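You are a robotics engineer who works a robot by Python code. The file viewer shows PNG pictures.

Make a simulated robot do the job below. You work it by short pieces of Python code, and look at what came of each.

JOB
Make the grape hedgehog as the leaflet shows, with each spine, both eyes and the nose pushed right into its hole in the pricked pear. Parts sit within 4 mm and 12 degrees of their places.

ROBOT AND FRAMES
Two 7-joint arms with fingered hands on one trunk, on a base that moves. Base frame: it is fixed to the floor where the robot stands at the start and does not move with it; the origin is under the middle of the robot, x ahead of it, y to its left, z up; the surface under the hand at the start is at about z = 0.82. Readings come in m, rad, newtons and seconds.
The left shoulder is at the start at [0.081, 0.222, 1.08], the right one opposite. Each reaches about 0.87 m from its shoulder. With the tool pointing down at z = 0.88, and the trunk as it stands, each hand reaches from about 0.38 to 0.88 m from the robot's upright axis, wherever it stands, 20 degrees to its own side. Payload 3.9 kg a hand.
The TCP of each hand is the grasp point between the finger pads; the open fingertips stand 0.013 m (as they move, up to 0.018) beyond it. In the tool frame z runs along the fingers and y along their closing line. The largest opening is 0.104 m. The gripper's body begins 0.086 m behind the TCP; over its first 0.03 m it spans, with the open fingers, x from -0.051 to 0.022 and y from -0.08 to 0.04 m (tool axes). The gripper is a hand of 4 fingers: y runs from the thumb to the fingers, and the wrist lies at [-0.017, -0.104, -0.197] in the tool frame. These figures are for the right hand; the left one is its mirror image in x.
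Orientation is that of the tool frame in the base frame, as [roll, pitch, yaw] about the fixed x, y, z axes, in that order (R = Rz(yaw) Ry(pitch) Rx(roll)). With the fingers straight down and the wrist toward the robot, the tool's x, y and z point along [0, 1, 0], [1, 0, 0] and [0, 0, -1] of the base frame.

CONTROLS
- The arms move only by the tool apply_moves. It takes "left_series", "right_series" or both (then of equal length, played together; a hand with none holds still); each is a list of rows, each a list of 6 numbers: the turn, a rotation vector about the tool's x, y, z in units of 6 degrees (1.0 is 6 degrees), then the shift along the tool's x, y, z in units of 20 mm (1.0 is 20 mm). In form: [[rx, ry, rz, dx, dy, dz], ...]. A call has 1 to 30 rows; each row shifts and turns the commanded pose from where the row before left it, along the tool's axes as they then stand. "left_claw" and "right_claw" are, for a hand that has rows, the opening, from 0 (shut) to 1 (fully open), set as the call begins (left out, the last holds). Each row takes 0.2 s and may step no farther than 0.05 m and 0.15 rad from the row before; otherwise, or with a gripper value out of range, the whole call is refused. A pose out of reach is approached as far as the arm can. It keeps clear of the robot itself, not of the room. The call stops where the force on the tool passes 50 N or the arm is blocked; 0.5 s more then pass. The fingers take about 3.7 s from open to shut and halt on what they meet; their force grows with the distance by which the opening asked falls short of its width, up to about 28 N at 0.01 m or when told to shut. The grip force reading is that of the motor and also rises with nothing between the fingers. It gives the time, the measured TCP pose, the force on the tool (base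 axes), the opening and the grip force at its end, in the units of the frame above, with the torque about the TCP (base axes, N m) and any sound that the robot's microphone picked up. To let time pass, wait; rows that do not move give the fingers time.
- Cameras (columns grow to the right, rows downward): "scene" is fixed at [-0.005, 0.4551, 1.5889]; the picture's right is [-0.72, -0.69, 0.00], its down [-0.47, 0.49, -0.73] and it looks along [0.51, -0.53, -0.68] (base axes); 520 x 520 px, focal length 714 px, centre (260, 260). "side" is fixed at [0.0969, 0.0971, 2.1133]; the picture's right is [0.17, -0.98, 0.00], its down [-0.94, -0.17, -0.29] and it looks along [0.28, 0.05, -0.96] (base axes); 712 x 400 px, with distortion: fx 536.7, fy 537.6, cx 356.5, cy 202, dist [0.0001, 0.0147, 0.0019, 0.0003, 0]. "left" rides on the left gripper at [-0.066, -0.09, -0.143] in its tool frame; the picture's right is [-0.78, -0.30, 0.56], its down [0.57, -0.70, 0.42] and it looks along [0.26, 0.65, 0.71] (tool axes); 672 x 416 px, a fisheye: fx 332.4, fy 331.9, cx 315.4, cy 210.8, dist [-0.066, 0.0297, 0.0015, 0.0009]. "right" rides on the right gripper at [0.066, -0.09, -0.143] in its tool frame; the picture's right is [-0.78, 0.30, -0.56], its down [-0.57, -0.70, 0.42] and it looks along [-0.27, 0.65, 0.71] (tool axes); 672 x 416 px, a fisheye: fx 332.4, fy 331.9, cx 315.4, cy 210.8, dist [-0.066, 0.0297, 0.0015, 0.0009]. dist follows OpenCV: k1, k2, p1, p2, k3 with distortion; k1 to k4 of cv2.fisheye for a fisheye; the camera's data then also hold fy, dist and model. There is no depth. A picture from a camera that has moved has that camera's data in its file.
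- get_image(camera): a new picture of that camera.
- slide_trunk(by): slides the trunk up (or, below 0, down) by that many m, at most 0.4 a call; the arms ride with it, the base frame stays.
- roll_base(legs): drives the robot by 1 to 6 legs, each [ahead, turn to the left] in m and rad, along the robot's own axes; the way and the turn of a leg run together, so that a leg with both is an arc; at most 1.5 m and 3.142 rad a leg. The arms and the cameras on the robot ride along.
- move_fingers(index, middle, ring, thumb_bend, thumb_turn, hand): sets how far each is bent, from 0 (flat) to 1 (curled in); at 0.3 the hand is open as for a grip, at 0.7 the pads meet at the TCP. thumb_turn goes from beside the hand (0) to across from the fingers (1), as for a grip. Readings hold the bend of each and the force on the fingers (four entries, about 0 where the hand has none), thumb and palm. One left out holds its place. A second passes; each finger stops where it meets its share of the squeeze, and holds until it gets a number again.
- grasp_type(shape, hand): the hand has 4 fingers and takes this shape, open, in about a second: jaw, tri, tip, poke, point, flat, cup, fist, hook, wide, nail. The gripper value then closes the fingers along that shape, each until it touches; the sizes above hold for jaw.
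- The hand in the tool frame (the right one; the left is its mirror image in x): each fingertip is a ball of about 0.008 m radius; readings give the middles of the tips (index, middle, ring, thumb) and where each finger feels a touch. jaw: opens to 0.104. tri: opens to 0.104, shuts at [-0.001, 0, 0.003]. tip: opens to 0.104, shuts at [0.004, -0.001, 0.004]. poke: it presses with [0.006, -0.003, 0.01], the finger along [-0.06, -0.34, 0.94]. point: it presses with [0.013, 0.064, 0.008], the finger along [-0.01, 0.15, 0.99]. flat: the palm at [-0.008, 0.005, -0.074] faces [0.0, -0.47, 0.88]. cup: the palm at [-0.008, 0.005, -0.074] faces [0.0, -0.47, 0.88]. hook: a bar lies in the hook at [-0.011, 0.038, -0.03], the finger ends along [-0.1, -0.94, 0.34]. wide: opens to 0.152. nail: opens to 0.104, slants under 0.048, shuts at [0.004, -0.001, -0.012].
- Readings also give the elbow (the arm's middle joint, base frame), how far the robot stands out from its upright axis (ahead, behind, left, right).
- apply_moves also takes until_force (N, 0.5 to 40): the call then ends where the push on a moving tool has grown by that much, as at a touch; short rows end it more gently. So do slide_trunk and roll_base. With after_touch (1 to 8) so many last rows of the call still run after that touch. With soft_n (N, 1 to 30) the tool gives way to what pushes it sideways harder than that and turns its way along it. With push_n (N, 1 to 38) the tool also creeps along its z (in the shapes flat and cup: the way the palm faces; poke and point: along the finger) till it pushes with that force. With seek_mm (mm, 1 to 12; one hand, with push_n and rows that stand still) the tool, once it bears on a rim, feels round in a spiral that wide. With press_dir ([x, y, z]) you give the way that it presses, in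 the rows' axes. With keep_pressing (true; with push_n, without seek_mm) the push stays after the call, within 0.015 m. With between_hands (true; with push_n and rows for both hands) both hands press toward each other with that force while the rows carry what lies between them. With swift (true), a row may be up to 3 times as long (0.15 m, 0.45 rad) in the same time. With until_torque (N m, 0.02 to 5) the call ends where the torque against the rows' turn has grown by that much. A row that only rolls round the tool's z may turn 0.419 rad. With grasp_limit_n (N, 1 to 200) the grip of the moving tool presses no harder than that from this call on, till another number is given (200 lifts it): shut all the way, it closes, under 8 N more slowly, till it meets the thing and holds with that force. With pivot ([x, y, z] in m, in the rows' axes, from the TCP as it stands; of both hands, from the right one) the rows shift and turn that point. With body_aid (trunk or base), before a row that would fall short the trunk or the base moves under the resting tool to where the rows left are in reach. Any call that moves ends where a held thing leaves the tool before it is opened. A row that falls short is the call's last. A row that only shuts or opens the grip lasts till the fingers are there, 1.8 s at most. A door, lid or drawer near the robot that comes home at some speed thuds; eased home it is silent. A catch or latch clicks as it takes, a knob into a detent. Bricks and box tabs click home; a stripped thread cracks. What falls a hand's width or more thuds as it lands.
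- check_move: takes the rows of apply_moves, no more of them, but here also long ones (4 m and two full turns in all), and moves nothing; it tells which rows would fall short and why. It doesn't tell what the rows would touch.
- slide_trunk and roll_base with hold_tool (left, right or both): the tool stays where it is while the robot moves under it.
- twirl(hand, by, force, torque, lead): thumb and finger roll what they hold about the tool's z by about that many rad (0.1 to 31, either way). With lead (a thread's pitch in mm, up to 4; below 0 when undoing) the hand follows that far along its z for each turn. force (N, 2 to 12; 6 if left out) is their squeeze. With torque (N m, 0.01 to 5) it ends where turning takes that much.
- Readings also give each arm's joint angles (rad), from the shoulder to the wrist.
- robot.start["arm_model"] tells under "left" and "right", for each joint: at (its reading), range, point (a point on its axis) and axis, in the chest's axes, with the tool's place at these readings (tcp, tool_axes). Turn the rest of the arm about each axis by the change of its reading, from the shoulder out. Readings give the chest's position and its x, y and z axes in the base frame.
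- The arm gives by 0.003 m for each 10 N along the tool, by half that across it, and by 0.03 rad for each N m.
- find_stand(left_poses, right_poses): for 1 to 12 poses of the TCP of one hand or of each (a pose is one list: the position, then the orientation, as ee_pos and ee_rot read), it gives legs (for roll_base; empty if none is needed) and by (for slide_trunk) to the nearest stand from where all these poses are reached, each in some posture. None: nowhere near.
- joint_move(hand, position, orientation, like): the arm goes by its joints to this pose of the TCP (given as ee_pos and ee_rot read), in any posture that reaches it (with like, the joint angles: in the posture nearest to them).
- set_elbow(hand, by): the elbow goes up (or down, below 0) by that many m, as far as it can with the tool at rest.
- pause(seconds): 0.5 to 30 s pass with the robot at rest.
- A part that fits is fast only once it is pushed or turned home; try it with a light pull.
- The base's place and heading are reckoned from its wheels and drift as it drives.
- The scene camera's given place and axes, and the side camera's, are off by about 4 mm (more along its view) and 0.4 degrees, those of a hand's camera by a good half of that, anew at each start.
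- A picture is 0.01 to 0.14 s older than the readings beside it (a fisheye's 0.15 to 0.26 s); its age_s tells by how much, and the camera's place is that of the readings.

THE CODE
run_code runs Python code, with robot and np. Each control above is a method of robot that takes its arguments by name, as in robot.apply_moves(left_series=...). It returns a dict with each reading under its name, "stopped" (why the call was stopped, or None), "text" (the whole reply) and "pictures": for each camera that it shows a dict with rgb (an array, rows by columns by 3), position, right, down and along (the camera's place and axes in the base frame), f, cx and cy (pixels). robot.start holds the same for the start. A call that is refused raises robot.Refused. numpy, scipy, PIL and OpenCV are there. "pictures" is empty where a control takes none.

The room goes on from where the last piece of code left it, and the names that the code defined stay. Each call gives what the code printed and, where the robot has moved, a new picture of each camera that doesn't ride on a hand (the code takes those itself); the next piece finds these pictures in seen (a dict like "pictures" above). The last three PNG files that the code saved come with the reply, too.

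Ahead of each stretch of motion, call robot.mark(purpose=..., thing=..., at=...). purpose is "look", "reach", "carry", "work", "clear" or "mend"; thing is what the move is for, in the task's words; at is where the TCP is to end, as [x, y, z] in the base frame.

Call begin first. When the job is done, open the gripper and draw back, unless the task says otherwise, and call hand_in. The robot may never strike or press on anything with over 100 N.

Request:
begin()

```text
The code runs in /workdir/runs/start0.
time_s: 0.0
left_ee_pos: [0.4914, 0.3558, 1.0997]
left_ee_rot: [-3.141, 0.0, 1.57]
left_force: [-0.9, 0.6, 0.4]
left_wrist_torque: [0.02, -0.01, 0.03]
left_grip_width: 0.1038
left_finger_force: 0.0
left_shape: jaw
left_bend: [0.3, 0.3, 0.3, 0.3, 0.98]
left_finger forces: [0.0, 0.0, 0.1, 0.0, 0.0, 0.0]
left_fingertips: [[-0.0117, 0.0591, 0.0029], [0.0114, 0.0603, 0.0043], [0.0347, 0.0602, 0.0], [-0.0003, -0.06, 0.0009]]
left_joint angles: [0.546, 1.208, 0.265, 2.154, 1.278, -1.904, 0.606]
left_elbow: [0.1967, 0.4876, 1.0183]
right_ee_pos: [0.4628, -0.0849, 1.1564]
right_ee_rot: [-3.14, 0.0, 1.571]
right_force: [-0.2, 1.0, -0.4]
right_wrist_torque: [0.0, -0.01, 0.03]
right_grip_width: 0.1038
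right_finger_force: 0.2
right_shape: jaw
right_bend: [0.3, 0.3, 0.3, 0.3, 0.98]
right_finger forces: [0.0, 0.1, 0.0, 0.0, 0.0, 0.0]
right_fingertips: [[0.0121, 0.0592, 0.0027], [-0.011, 0.0597, 0.0036], [-0.0352, 0.0589, 0.0002], [0.0, -0.0602, 0.0006]]
right_joint angles: [1.618, 1.119, -0.686, 1.845, -1.716, 1.873, -2.128]
right_elbow: [0.3002, -0.3939, 1.1887]
trunk travel left (down, up): [-0.53, 0.41]
robot x, y, heading: [0.0019, 0.003, 0.001]
stands out: [0.569, 0.235, 0.563, 0.472]
chest position: [-0.0001, 0.0009, 1.0772]
chest axes: [[1.0, 0.0, -0.0002], [0.0, 1.0, -0.0001], [0.0002, 0.0001, 1.0]]
at 0 s; pictures: scene, side
```

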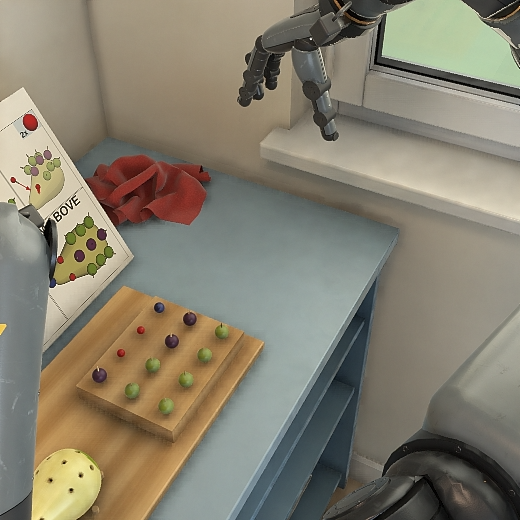

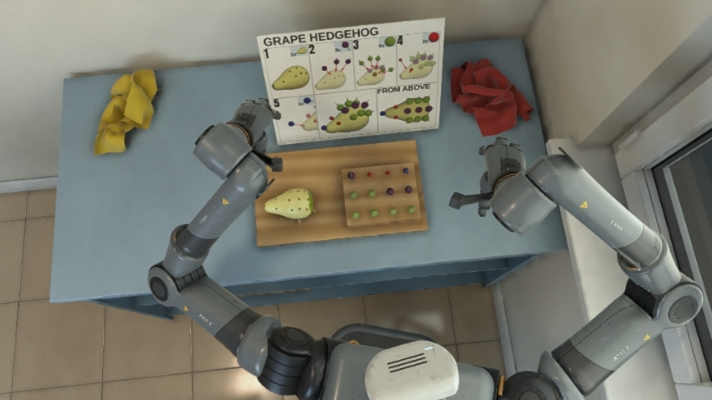

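```python
from PIL import Image
import cv2, os
print(os.getcwd())
print(robot.start.keys())
P={}
for c in ['scene','side','left','right']:
    r=robot.get_image(camera=c)
    p=r['pictures'][c]; P[c]=p
    print(c,{k:v for k,v in p.items() if k!='rgb'})
    Image.fromarray(p['rgb']).save(c+'0.png')
im=Image.fromarray(P['side']['rgb']).crop((245,10,455,150)).resize((1470,980),Image.LANCZOS); im.save('leaf.png')
print(robot.start['arm_model'])
```

```text
/workdir/runs/start0
dict_keys(['stopped', 'text', 'time_s', 'left_ee_pos', 'left_ee_rot', 'left_force', 'left_wrist_torque', 'left_grip_width', 'left_finger_force', 'left_shape', 'left_bend', 'left_finger forces', 'left_fingertips', 'left_joint angles', 'left_elbow', 'right_ee_pos', 'right_ee_rot', 'right_force', 'right_wrist_torque', 'right_grip_width', 'right_finger_force', 'right_shape', 'right_bend', 'right_finger forces', 'right_fingertips', 'right_joint angles', 'right_elbow', 'trunk travel left (down, up)', 'robot x, y, heading', 'stands out', 'chest position', 'chest axes', 'pictures', 'arm_model'])
scene {'position': array([-0.005 ,  0.4551,  1.5889]), 'right': array([-0.7236, -0.6903,  0.    ]), 'down': array([-0.4693,  0.492 , -0.7333]), 'along': array([ 0.5062, -0.5306, -0.6799]), 'f': 714.3, 'cx': 260.0, 'cy': 260.0, 'age_s': 0.038}
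side {'position': array([0.0969, 0.0971, 2.1133]), 'right': array([ 0.1737, -0.9848,  0.    ]), 'down': array([-0.9429, -0.1663, -0.2888]), 'along': array([ 0.2844,  0.0502, -0.9574]), 'f': 536.7, 'cx': 356.5, 'cy': 202.0, 'fy': 537.6, 'dist': array([0.0001, 0.0147, 0.0019, 0.0003, 0.    ]), 'model': 'radial', 'age_s': 0.044}
left {'position': array([0.4002, 0.2886, 1.2445]), 'right': array([-0.2957, -0.7758, -0.5574]), 'down': array([-0.7019,  0.5723, -0.4241]), 'along': array([ 0.6481,  0.2658, -0.7137]), 'f': 332.4, 'cx': 315.4, 'cy': 210.8, 'fy': 331.9, 'dist': array([-0.066 ,  0.0297,  0.0015,  0.0009]), 'model': 'fisheye', 'age_s': 0.234}
right {'position': array([ 0.3737, -0.018 ,  1.3007]), 'right': array([ 0.296 , -0.7756,  0.5575]), 'down': array([-0.7015, -0.5727, -0.4242]), 'along': array([ 0.6483, -0.2656, -0.7136]), 'f': 332.4, 'cx': 315.4, 'cy': 210.8, 'fy': 331.9, 'dist': array([-0.066 ,  0.0297,  0.0015,  0.0009]), 'model': 'fisheye', 'age_s': 0.247}
{'left': {'at': [0.54629, 1.2069, 0.26494, 2.15339, 1.27741, -1.9045, 0.60598], 'range': [[-1.15192, 2.96706], [-0.40143, 2.56563], [-2.56563, 2.56563], [0.03491, 2.51327], [-2.86234, 2.86234], [-2.00713, 2.00713], [-3.00197, 3.00197]], 'point': [[0.0698, 0.1535, 0.0001], [0.0805, 0.2221, 0.003], [0.1083, 0.3009, -0.0205], [0.1944, 0.4833, -0.0544], [0.2603, 0.4464, 0.0297], [0.3863, 0.3723, 0.2198], [0.4194, 0.3723, 0.1759]], 'axis': [[0.0, -0.9553, -0.2956], [0.8544, -0.1535, 0.4964], [-0.3201, -0.9081, 0.2701], [0.6187, -0.4163, -0.6663], [-0.4231, 0.5381, -0.729], [-0.4548, -0.822, -0.3428], [-0.6019, 0.0, 0.7985]], 'slides': [False, False, False, False, False, False, False], 'tcp': [0.4908, 0.3555, 0.0233], 'tool_axes': [[0.0, 1.0, 0.0], [1.0, 0.0, 0.0001], [0.0001, 0.0, -1.0]]}, 'right': {'at': [1.61862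, 1.11788, -0.68539, 1.84516, -1.71636, 1.87344, -2.12773], 'range': [[-1.15192, 2.96706], [-0.40143, 2.56563], [-2.56563, 2.56563], [0.03491, 2.51327], [-2.86234, 2.86234], [-2.00713, 2.00713], [-3.00197, 3.00197]], 'point': [[0.0698, -0.1536, 0.0001], [0.0903, -0.2168, 0.0206], [0.1496, -0.2764, 0.0421], [0.3004, -0.3963, 0.1109], [0.3478, -0.3223, 0.1821], [0.3578, -0.102, 0.2762], [0.3909, -0.102, 0.2322]], 'axis': [[0.0, -0.9554, 0.2954], [0.048, -0.2951, -0.9543], [0.6829, -0.6875, 0.247], [-0.5947, -0.3269, 0.7345], [0.2233, 0.8105, 0.5415], [-0.6779, 0.5283, -0.5112], [0.602, -0.0001, -0.7985]], 'slides': [False, False, False, False, False, False, False], 'tcp': [0.4623, -0.0852, 0.0796], 'tool_axes': [[-0.0002, 1.0, -0.0002], [1.0, 0.0002, 0.0003], [0.0003, -0.0002, -1.0]]}}
at 0 s; pictures: left0.png, right0.png, leaf.png
```

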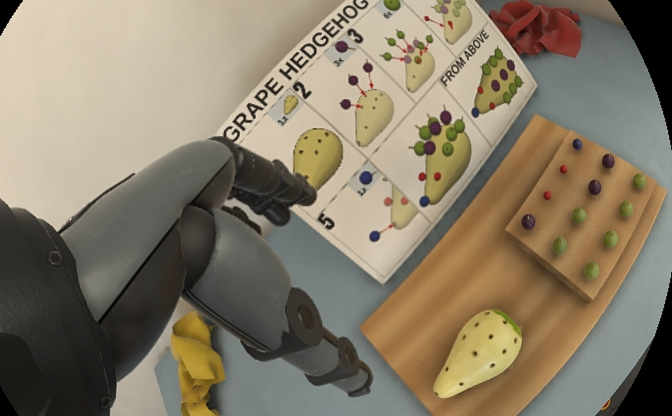

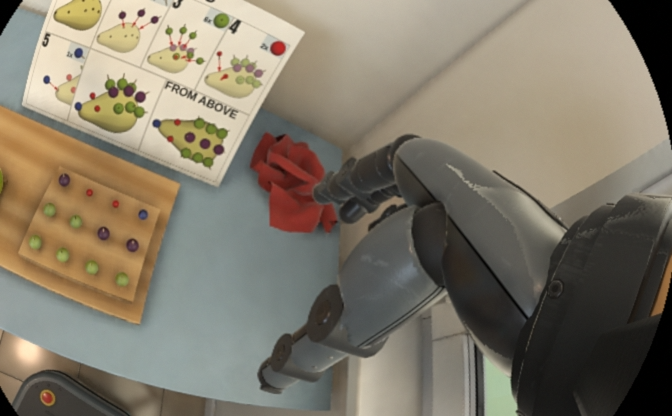

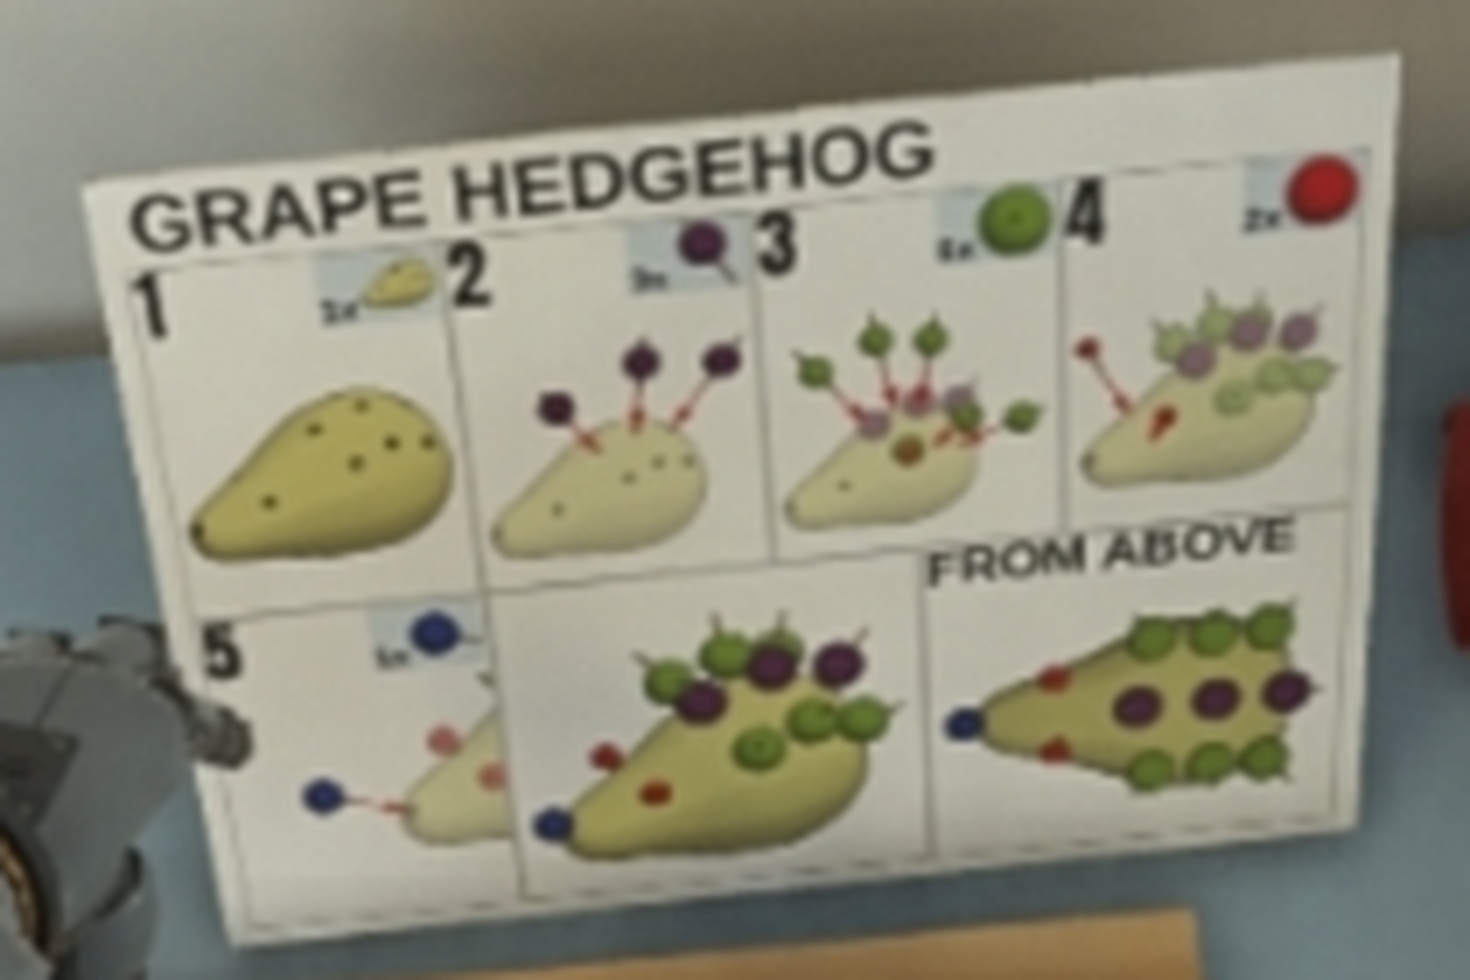

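```python
def crop(p,box,s,name=None):
    im=Image.fromarray(p['rgb']).crop(box); im=im.resize((im.width*s,im.height*s),Image.BICUBIC)
    if name: im.save(name)
    return im
def mont(ims,name):
    W=sum(i.width for i in ims);H=max(i.height for i in ims)
    m=Image.new('RGB',(W,H));x=0
    for i in ims: m.paste(i,(x,0));x+=i.width
    m.save(name)
mont([crop(P['left'],(420,295,540,410),7),crop(P['side'],(255,175,325,235),11)],'a.png')
mont([crop(P['scene'],(20,430,120,520),7),crop(P['scene'],(70,285,250,445),5)],'b.png')
crop(P['left'],(260,0,540,260),5,'c.png')
```

```text
at 0 s; pictures: a.png, b.png, c.png
```

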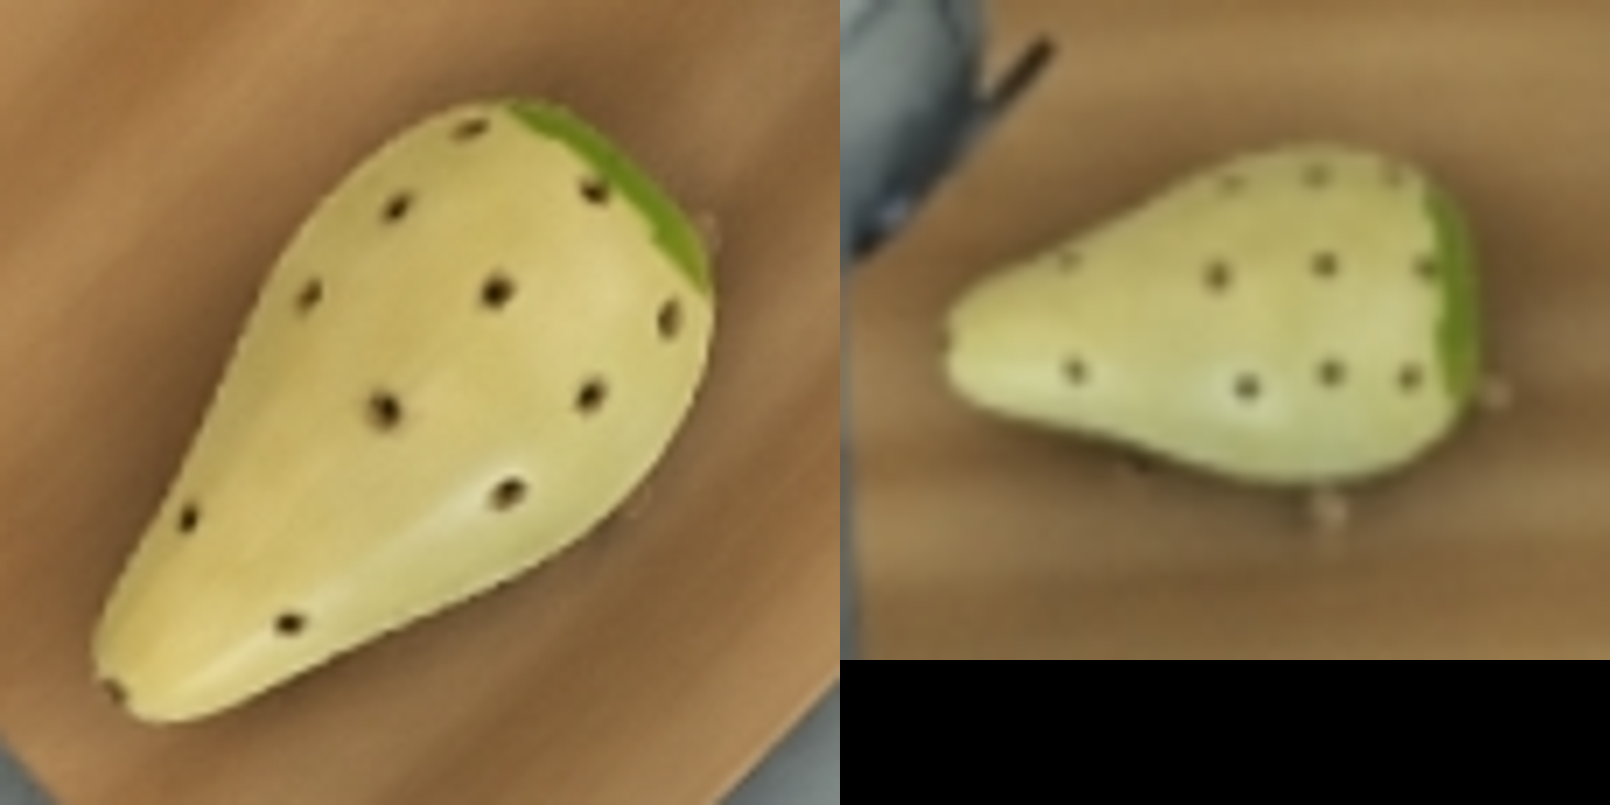

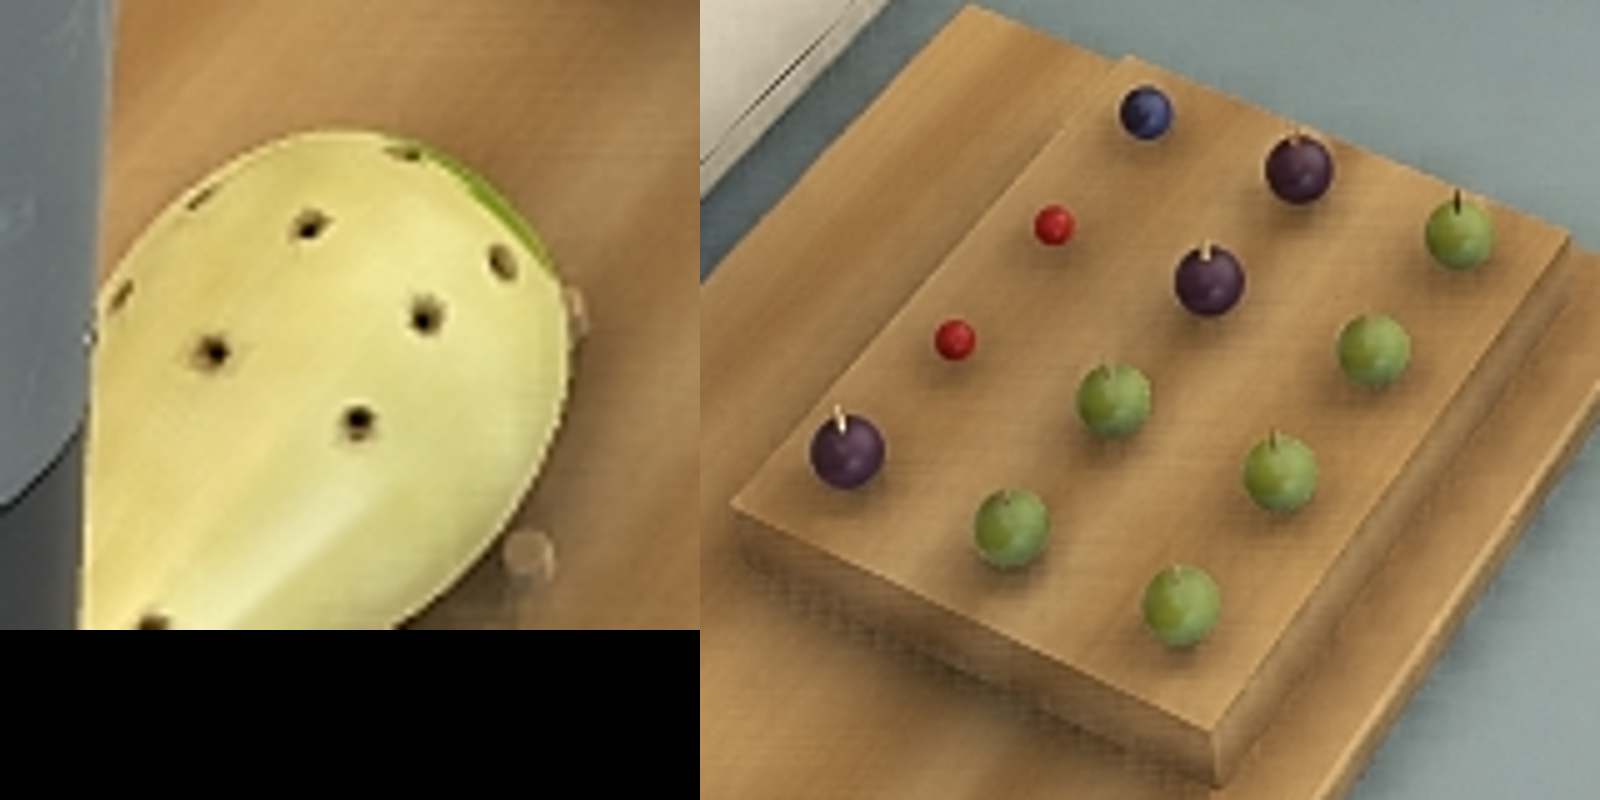

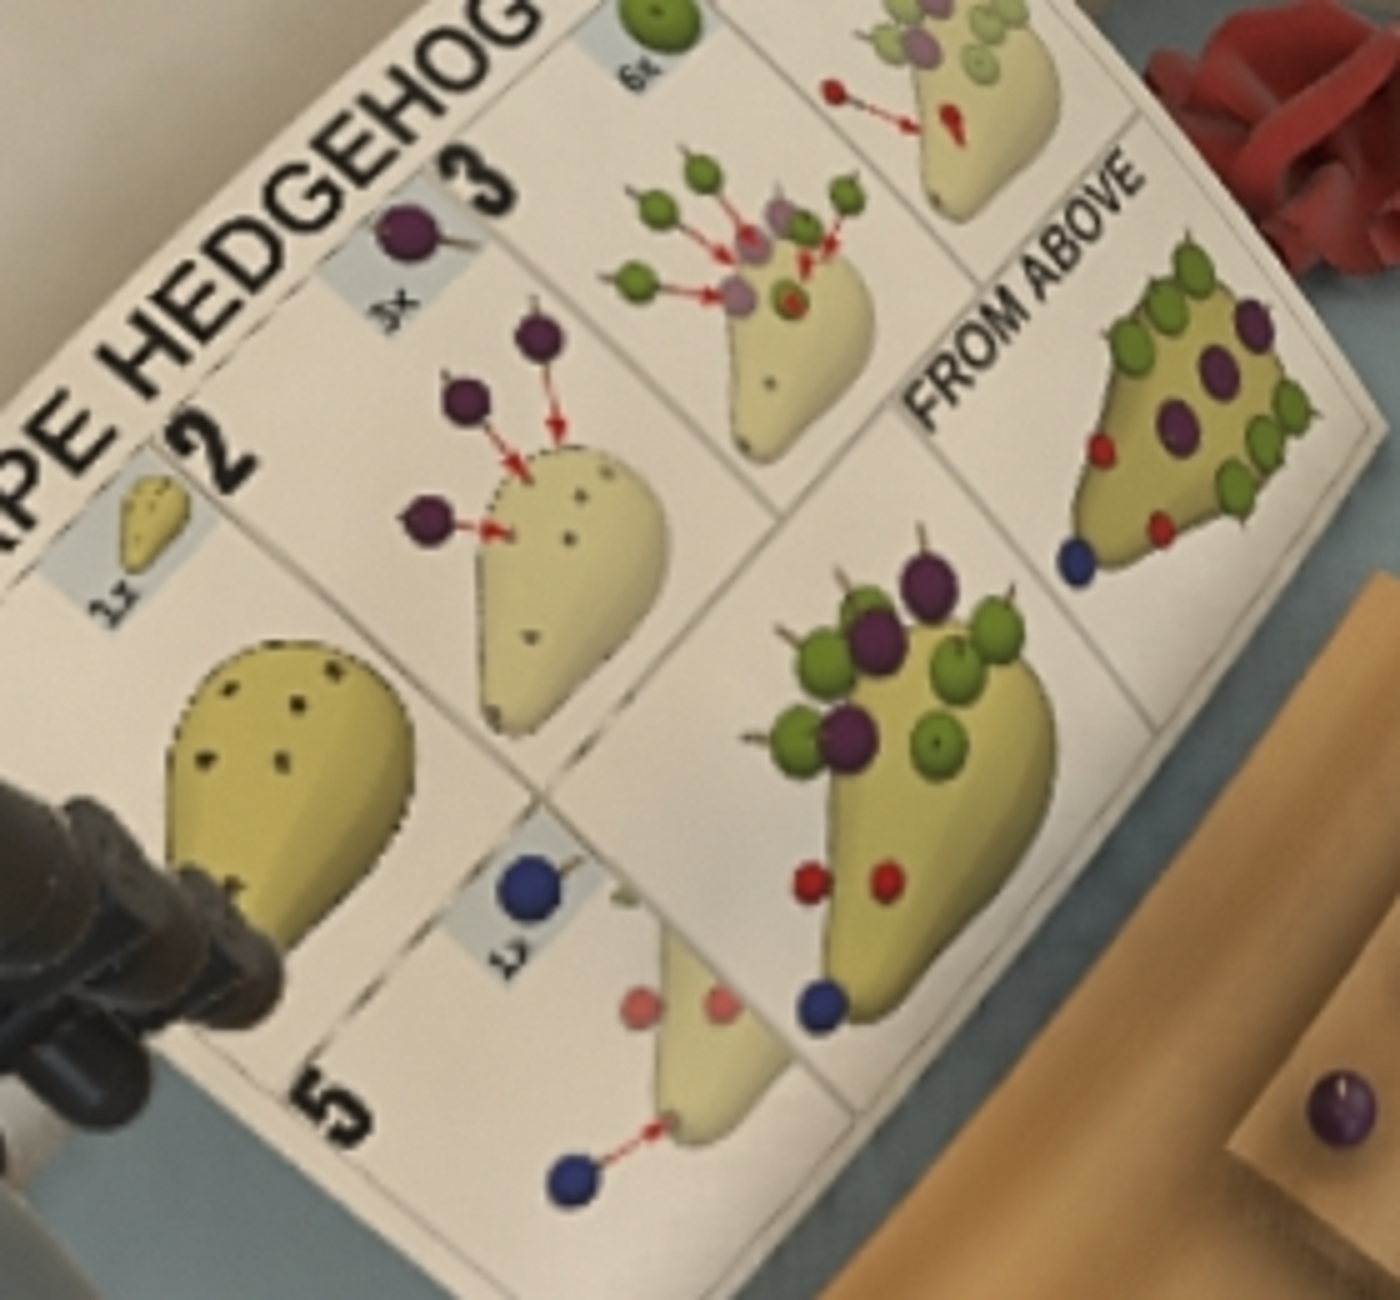

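```python
from scipy.spatial.transform import Rotation as Rot
from scipy.optimize import least_squares
import pickle
np.set_printoptions(precision=4,suppress=True,linewidth=160)
def camR(p):
    M=np.array([p['right'],p['down'],p['along']]).T
    U,_,Vt=np.linalg.svd(M); return U@Vt
def proj_c(p,Xc):
    Xc=np.atleast_2d(Xc); fx=p['f'];fy=p.get('fy',fx);m=p.get('model')
    if m=='fisheye':
        r=np.hypot(Xc[:,0],Xc[:,1]);th=np.arctan2(r,Xc[:,2]);k=p['dist']
        td=th*(1+k[0]*th**2+k[1]*th**4+k[2]*th**6+k[3]*th**8);s=td/np.maximum(r,1e-12)
        x=Xc[:,0]*s;y=Xc[:,1]*s
    else:
        x=Xc[:,0]/Xc[:,2];y=Xc[:,1]/Xc[:,2]
        if m=='radial':
            k1,k2,p1,p2,k3=p['dist'];r2=x*x+y*y;d=1+k1*r2+k2*r2**2+k3*r2**3
            x,y=x*d+2*p1*x*y+p2*(r2+2*x*x),y*d+p1*(r2+2*y*y)+2*p2*x*y
    return np.stack([fx*x+p['cx'],fy*y+p['cy']],1)
def pose_of(p): 
    return (p['Rc'],p['tc']) if 'Rc' in p else (camR(p),np.array(p['position']))
def proj(p,X):
    R,t=pose_of(p); return proj_c(p,(np.atleast_2d(X)-t)@R)
def ray_c(p,uv):
    uv=np.atleast_2d(np.array(uv,float));fx=p['f'];fy=p.get('fy',fx);m=p.get('model')
    K=np.array([[fx,0,p['cx']],[0,fy,p['cy']],[0,0,1]])
    if m=='fisheye':
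        x=(uv[:,0]-p['cx'])/fx;y=(uv[:,1]-p['cy'])/fy;td=np.hypot(x,y);th=td.copy();k=p['dist']
        for _ in range(30): th=td/(1+k[0]*th**2+k[1]*th**4+k[2]*th**6+k[3]*th**8)
        s=np.sin(th)/np.maximum(td,1e-12); return np.stack([x*s,y*s,np.cos(th)],1)
    n=cv2.undistortPoints(uv.reshape(-1,1,2),K,np.array(p['dist']) if m=='radial' else None).reshape(-1,2)
    d=np.c_[n,np.ones(len(n))];return d/np.linalg.norm(d,axis=1,keepdims=True)
def ray(p,uv):
    R,t=pose_of(p);return t,ray_c(p,uv)@R.T
def tri(obs):
    A=np.zeros((3,3));b=np.zeros(3)
    for p,uv in obs:
        t,d=ray(p,uv);d=d[0];M=np.eye(3)-np.outer(d,d);A+=M;b+=M@t
    X=np.linalg.solve(A,b)
    return X,[ (proj(p,X)[0]-uv).round(1) for p,uv in obs]
crop(P['left'],(495,120,672,310),6,'a.png')
crop(P['right'],(10,160,170,310),7,'b.png')
crop(P['side'],(335,155,430,235),12,'c.png')
```

```text
at 0 s; pictures: a.png, b.png, c.png
```

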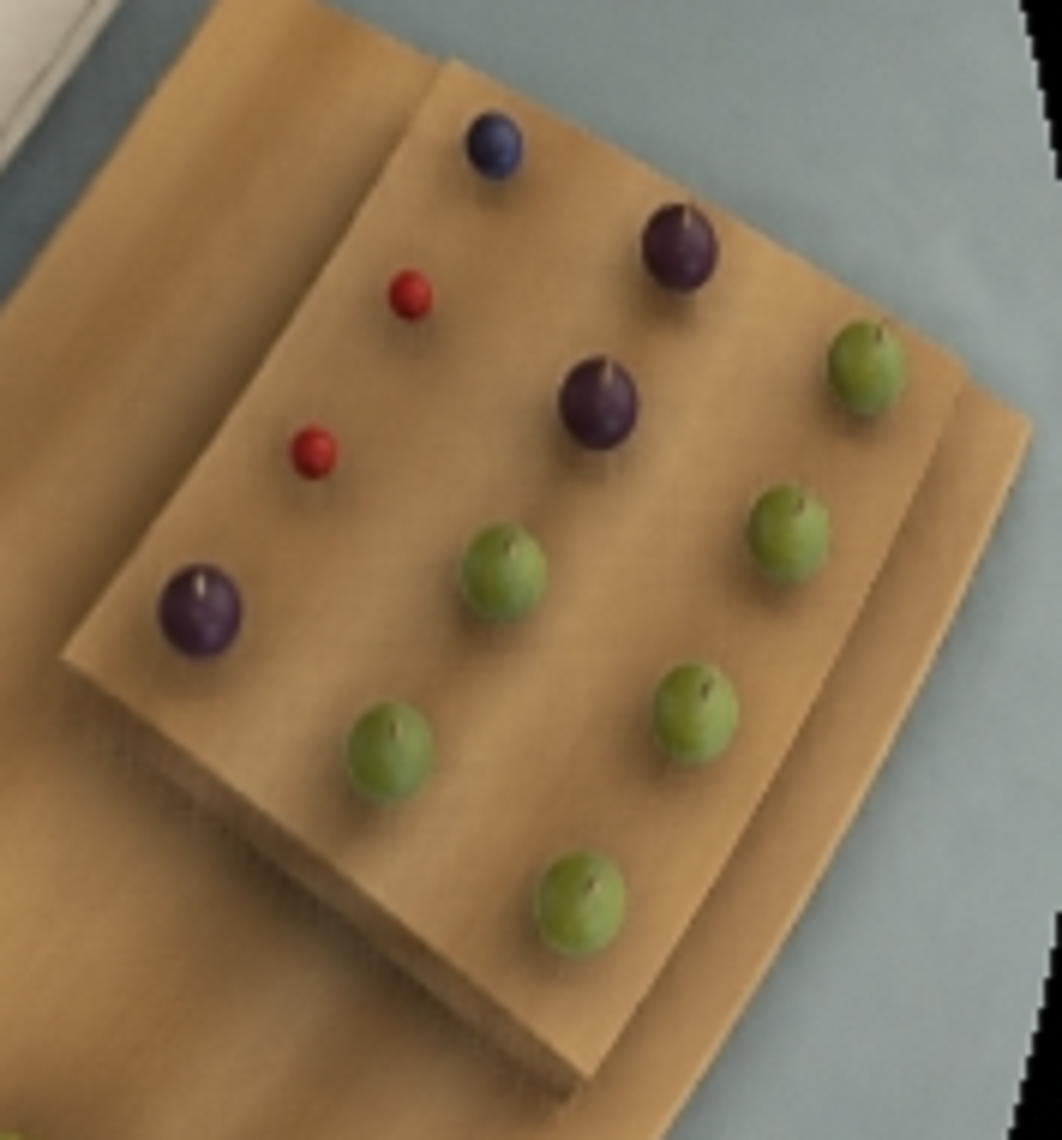

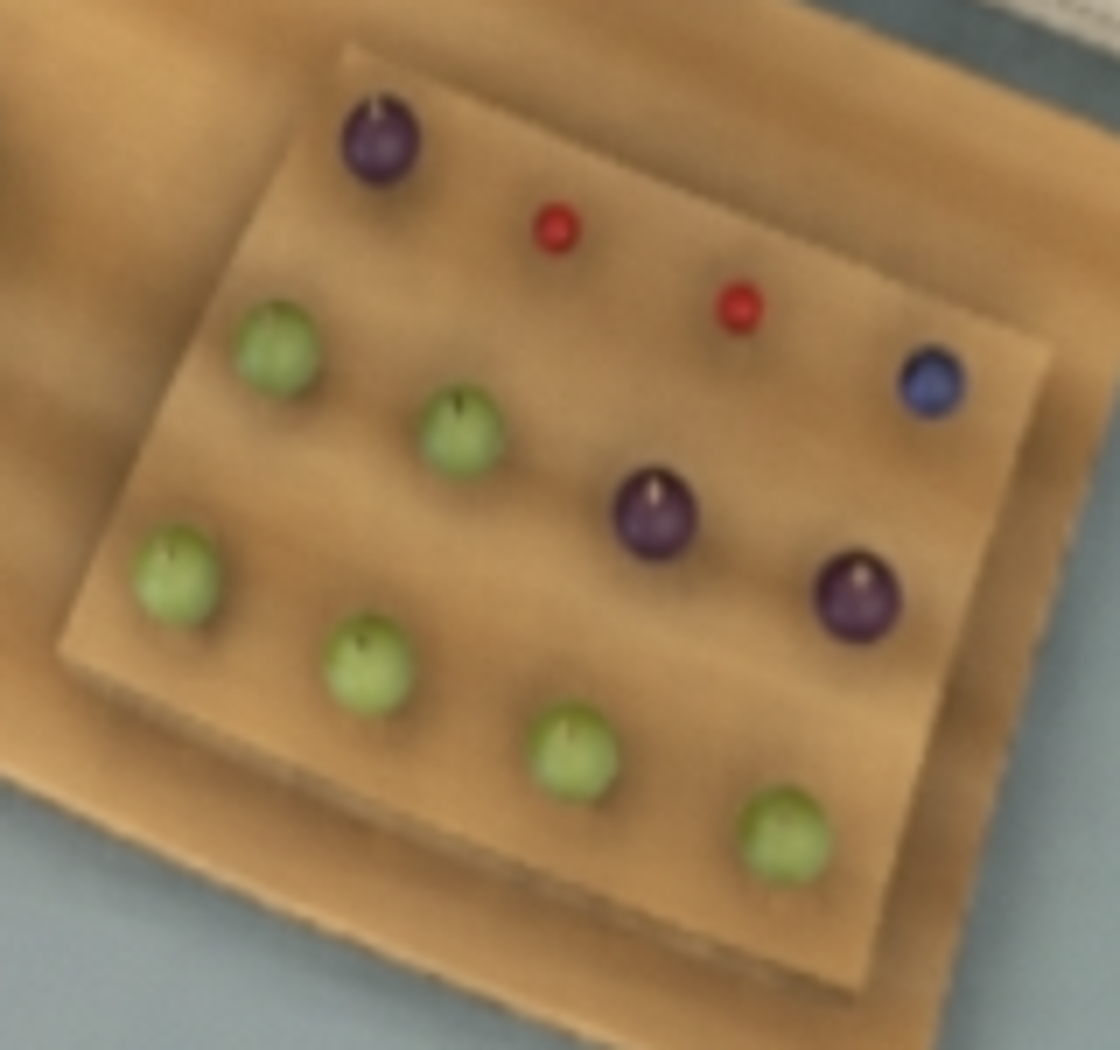

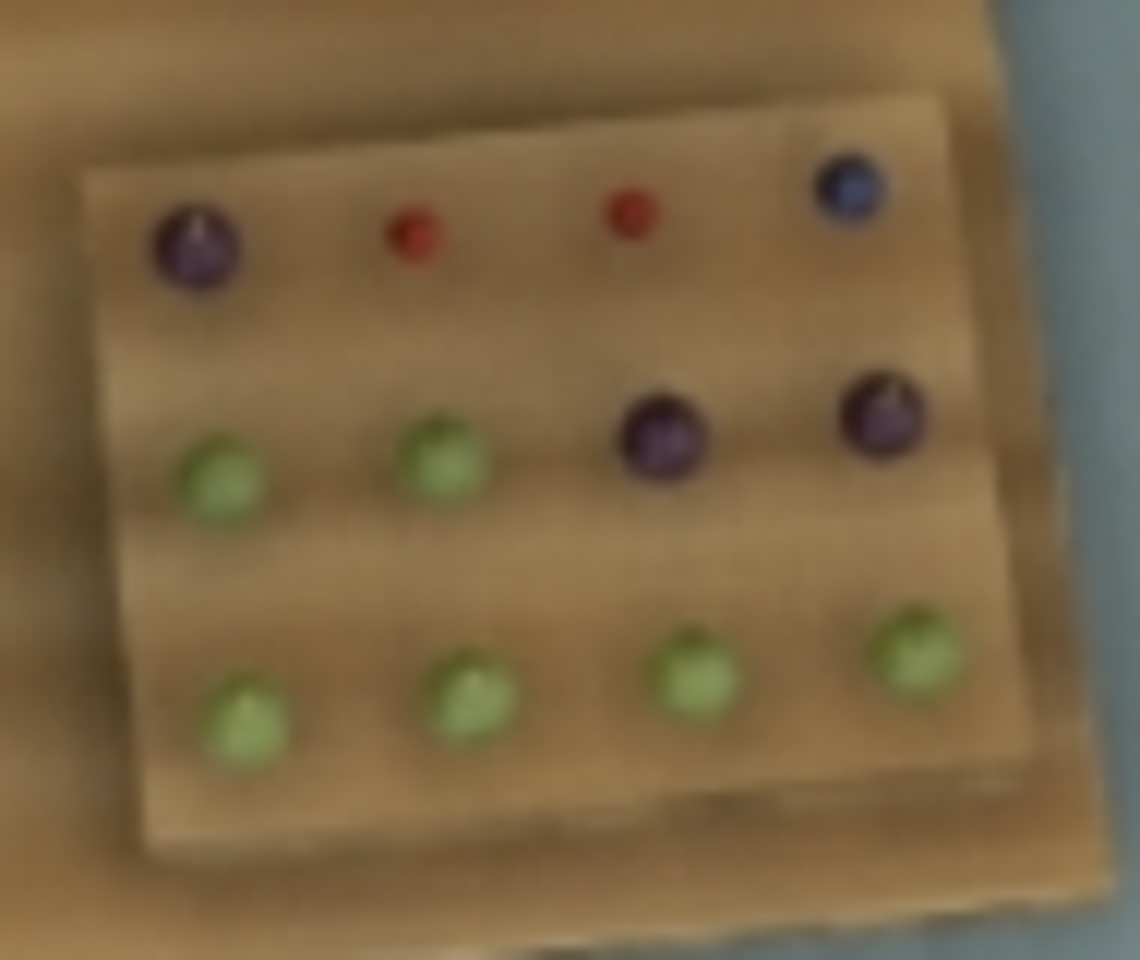

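```python
OBS={}  # view -> name -> uv
def add(view,box,s,d,dx=0):
    for k,(u,v) in d.items(): OBS.setdefault(view,{})[k]=np.array([box[0]+(u-dx)/s,box[1]+v/s])
add('left',(495,120),6,dict(A0=(200,611),A1=(313,452),A2=(410,295),A3=(494,146),B0=(390,751),B1=(503,572),B2=(598,403),B3=(680,248),C0=(581,903),C1=(695,714),C2=(789,534),C3=(866,368),K0=(63,657),K1=(450,60),K2=(968,368),K3=(588,1078)))
add('right',(10,160),7,dict(A0=(381,140),A1=(556,228),A2=(740,308),A3=(931,382),B0=(278,350),B1=(462,431),B2=(655,514),B3=(857,596),C0=(177,577),C1=(369,664),C2=(572,751),C3=(785,835),K0=(350,42),K1=(1053,345),K2=(860,992),K3=(57,652)))
add('side',(335,155),12,dict(A0=(197,248),A1=(414,234),A2=(632,213),A3=(850,188),B0=(222,479),B1=(443,459),B2=(663,437),B3=(883,415),C0=(246,721),C1=(471,697),C2=(694,674),C3=(917,652),K0=(82,172),K1=(942,93),K2=(1034,755),K3=(146,850)))
add('scene',(70,285),5,dict(A0=(848,451),A1=(955,340),A2=(1055,225),A3=(1146,112),B0=(1011,528),B1=(1114,400),B2=(1210,280),B3=(1300,170),C0=(1182,604),C1=(1280,473),C2=(1373,350),C3=(1459,235),K0=(731,501),K1=(1128,55),K2=(1568,233),K3=(1213,731)),dx=700)
add('left',(420,295),7,dict(P1=(384,410),P2=(496,291),P3=(594,190),F1=(309,296),F2=(397,207),F3=(470,129),N1=(508,492),N2=(590,395),N3=(668,318),EF=(188,518),EN=(289,623),NO=(114,691)))
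add('side',(255,175),11,dict(P1=(1216,275),P2=(1325,265),P3=(1426,268),F1=(1231,182),F2=(1316,176),F3=(1393,176),N1=(1247,387),N2=(1331,373),N3=(1409,378),EF=(1069,261),EN=(1075,371),NO=(947,338)),dx=840)
add('scene',(20,430),7,dict(P1=(213,352),P2=(310,226),P3=(405,153),F1=(122,295),F2=(201,197),N1=(358,421),N2=(425,317),N3=(502,263)))
X={}
for k in sorted(OBS['left']):
    X[k],e=tri([(P[v],OBS[v][k]) for v in OBS if k in OBS[v]]);print(k,X[k],*e)
V={c:dict(P[c],cam=c) for c in P}   # views
CAL={c:np.zeros(6) for c in P}
def withcal(p,c6):
    R=camR(p);q=dict(p);q['Rc']=R@Rot.from_rotvec(c6[:3]).as_matrix();q['tc']=np.array(p['position'])+R@c6[3:];return q
def BA(show=True):
    global X,CAL
    names=[k for k in sorted(set(k for v in OBS for k in OBS[v])) if sum(k in OBS[v] for v in OBS)>=2]
    for k in names:
        if k not in X: X[k]=tri([(V[v],OBS[v][k]) for v in OBS if k in OBS[v]])[0]
    cams=list(CAL);ix={k:i for i,k in enumerate(names)}
    def f(x,rep=False):
        C=x[:24].reshape(4,6);Y=x[24:].reshape(-1,3);r=[]
        for v in OBS:
            ks=[k for k in OBS[v] if k in ix]
            e=proj(withcal(V[v],C[cams.index(V[v]['cam'])]),Y[[ix[k] for k in ks]])-np.array([OBS[v][k] for k in ks])
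            if rep: print(v,'rms',np.sqrt((e**2).mean()).round(2),'max',ks[np.abs(e).max(1).argmax()],np.abs(e).max().round(2))
            r.append(e.ravel()/0.25)
        for i,c in enumerate(cams):
            s=1 if c in('scene','side') else .55
            r.append(C[i]/(s*np.array([.005,.005,.005,.003,.003,.005])))
        return np.concatenate(r)
    x0=np.r_[np.concatenate([CAL[c] for c in cams]),np.concatenate([X[k] for k in names])]
    s=least_squares(f,x0,x_scale=.001,loss='soft_l1');f(s.x,show)
    for i,c in enumerate(cams): CAL[c]=s.x[6*i:6*i+6]
    for k in names: X[k]=s.x[24+3*ix[k]:27+3*ix[k]]
    if show:
        for c in cams: print(c,CAL[c])
        for k in names: print(k,X[k])
BA()
```

```text
A0 [0.5311 0.1869 0.8656] [-0.7 -2.1] [-0.4  0.2] [-0.2  0.3] [0.4 0.7]
A1 [0.5434 0.1436 0.8617] [-0.8 -1.7] [-0.4  0.3] [-0.1  0.3] [0.5 0.5]
A2 [0.5558 0.0999 0.8618] [-0.8 -1.5] [-0.4  0.4] [-0.1  0.3] [0.3 0.4]
A3 [0.5681 0.0567 0.8641] [-0.9 -1.5] [-0.4  0.5] [-0.2  0.2] [0.4 0.4]
B0 [0.4827 0.173  0.8654] [-1. -2.] [-0.5 -0. ] [-0.2  0.5] [0.7 0.4]
B1 [0.495  0.1295 0.8659] [-1. -2.] [-0.6  0.4] [-0.1  0.3] [0.5 0.4]
B2 [0.5074 0.0861 0.8664] [-0.9 -1.8] [-0.6  0.4] [-0.1  0.3] [0.4 0.4]
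B3 [0.5197 0.0428 0.8664] [-1.1 -1.6] [-0.6  0.7] [-0.1  0.3] [0.4 0.1]
C0 [0.4335 0.1591 0.8666] [-0.8 -2.3] [-0.9 -0. ] [-0.1  0.4] [0.8 0.5]
C1 [0.4461 0.1157 0.8666] [-1.1 -2.4] [-0.8  0.2] [-0.2  0.4] [0.8 0.3]
C2 [0.4587 0.0723 0.8665] [-1.2 -2.1] [-0.8  0.4] [-0.2  0.4] [0.6 0.2]
C3 [0.4714 0.0288 0.866 ] [-1.2 -1.9] [-0.8  0.6] [-0.2  0.3] [0.6 0.1]
EF [0.4326 0.3517 0.898 ] [ 1.  -0.7] [-0.5 -0. ]
EN [0.4102 0.3461 0.8922] [ 0.8 -0.6] [-0.4 -0. ]
F1 [0.4567 0.3225 0.8893] [-0.3 -1.8] [-0.6  0.7] [ 0.4 -0.4]
F2 [0.461  0.3044 0.891 ] [-0.4 -1.8] [-0.6  0.6] [ 0.6 -0.3]
F3 [0.4652 0.2884 0.8877] [ 0.3 -1.8] [-0.6  0.5]
K0 [0.5461 0.2141 0.8567] [-0.7 -2.8] [-0.6  0.3] [-0.2  0.5] [0.3 0.9]
K1 [0.5958 0.0412 0.8556] [-0.8 -1.5] [-0.2  0.9] [-0.4  0.1] [0.3 0.4]
K2 [0.4565 0.0019 0.8567] [-1.5 -2. ] [-0.9  0.4] [-0.2  0.5] [ 0.9 -0. ]
K3 [0.4064 0.1745 0.8569] [-0.6 -2.3] [-1.  0.] [0.  0.3] [0.5 0.6]
N1 [0.4123 0.3096 0.8894] [-0.2 -1.5] [-0.7  0.6] [ 0.5 -0.6]
N2 [0.4184 0.2923 0.8907] [-0.1 -1.6] [-0.7  0.5] [ 0.6 -0.4]
N3 [0.4222 0.2766 0.8828] [-0.1 -1.6] [-0.7  0.5] [ 0.4 -0.4]
NO [0.4136 0.3752 0.8898] [ 0.6 -0.3] [-0.3 -0.1]
P1 [0.4335 0.3198 0.8969] [-0.3 -1.6] [-0.6  0.7] [ 0.3 -0.6]
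P2 [0.4398 0.2971 0.898 ] [-0.2 -1.6] [-0.6  0.5] [ 0.5 -0.3]
P3 [0.4456 0.277  0.8888] [-0.1 -1.7] [-0.6  0.5] [ 0.5 -0.2]
left rms 0.13 max K0 0.76
right rms 0.09 max K0 0.23
side rms 0.1 max K2 0.29
scene rms 0.09 max K2 0.33
scene [-0.0002 -0.0009 -0.0033  0.0012 -0.0002 -0.0024]
side [-0.0004 -0.0011 -0.003   0.0004  0.0007  0.0002]
left [ 0.0014  0.0002 -0.0014  0.     -0.001   0.002 ]
right [-0.002  -0.0008  0.0017 -0.0007 -0.     -0.0014]
A0 [0.5304 0.1876 0.8664]
A1 [0.5427 0.1443 0.8626]
A2 [0.5551 0.1008 0.8627]
A3 [0.5674 0.0577 0.8651]
B0 [0.4821 0.1736 0.8659]
B1 [0.4944 0.1302 0.8666]
B2 [0.5068 0.0869 0.8672]
B3 [0.5191 0.0436 0.8671]
C0 [0.4332 0.1597 0.8669]
C1 [0.4456 0.1164 0.8671]
C2 [0.4582 0.073  0.8671]
C3 [0.471  0.0296 0.8666]
EF [0.437  0.3563 0.875 ]
EN [0.413  0.3494 0.8741]
F1 [0.4578 0.3229 0.8846]
F2 [0.4622 0.3046 0.8867]
F3 [0.4672 0.289  0.8805]
K0 [0.5452 0.2147 0.8578]
K1 [0.595  0.0424 0.8569]
K2 [0.4561 0.0025 0.857 ]
K3 [0.4061 0.1748 0.8571]
N1 [0.4133 0.3098 0.8843]
N2 [0.4195 0.2924 0.886 ]
N3 [0.4232 0.2765 0.8783]
NO [0.4168 0.3801 0.8687]
P1 [0.4346 0.32   0.8918]
P2 [0.441  0.2973 0.8935]
P3 [0.4467 0.2771 0.8848]
at 0 s; pictures: none, as the robot has not moved
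```

```python
def cv(v): return withcal(V[v],CAL[V[v]['cam']])
# leaflet corners
BR,e=tri([(cv('side'),(245+1357/7,10+826/7)),(cv('left'),(260+1387/5,428/5)),(cv('right'),(218,186)),(cv('scene'),(134,257))]);print(BR,e)
TR,e=tri([(cv('side'),(245+1400/7,10+54/7)),(cv('right'),(305,33)),(cv('scene'),(23,88))]);print(TR,e)
BL,e=tri([(cv('side'),(245+233/7,10+946/7)),(cv('left'),(383,284)),(cv('right'),(22,105))]);print(BL,e)
ex=(BR-BL);W=np.linalg.norm(ex);ex/=W;ey=TR-BR;ey-=ex*(ey@ex);H=np.linalg.norm(ey);ey/=H;print(W,H,ex,ey)
LF=dict(O=BL+ey*H,ex=ex,ey=-ey,W=W,H=H)
def rect(p,box=None,s=4000):
    if box is None: box=(0,0,LF['W'],LF['H'])
    a,b=np.meshgrid(np.arange(box[0],box[2],1/s)+.5/s,np.arange(box[1],box[3],1/s)+.5/s)
    Y=LF['O']+a.reshape(-1,1)*LF['ex']+b.reshape(-1,1)*LF['ey'];uv=(proj(p,Y)-.5).astype('f4').reshape(a.shape+(2,))
    return Image.fromarray(cv2.remap(p['rgb'],uv[...,0],uv[...,1],cv2.INTER_CUBIC))
for v,n in zip(['left','right','side'],'abc'): rect(cv(v)).save(n+'.png')
```

```text
[ 0.7163 -0.0101  0.8216] [array([-0.4,  0. ]), array([-0., -0.]), array([0.3, 0.7]), array([-0.4, -0.4])]
[0.8616 0.0328 1.0813] [array([ 0.1, -0.1]), array([-0.2, -0. ]), array([ 0.2, -0.1])]
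[0.5952 0.3932 0.8221] [array([-0.1, -0.2]), array([0.5, 0.1]), array([-0., -0.])]
0.42105019570633834 0.3006251296566941 [ 0.2878 -0.9577 -0.0011] [0.4829 0.1441 0.8638]
at 0 s; pictures: a.png, b.png, c.png
```

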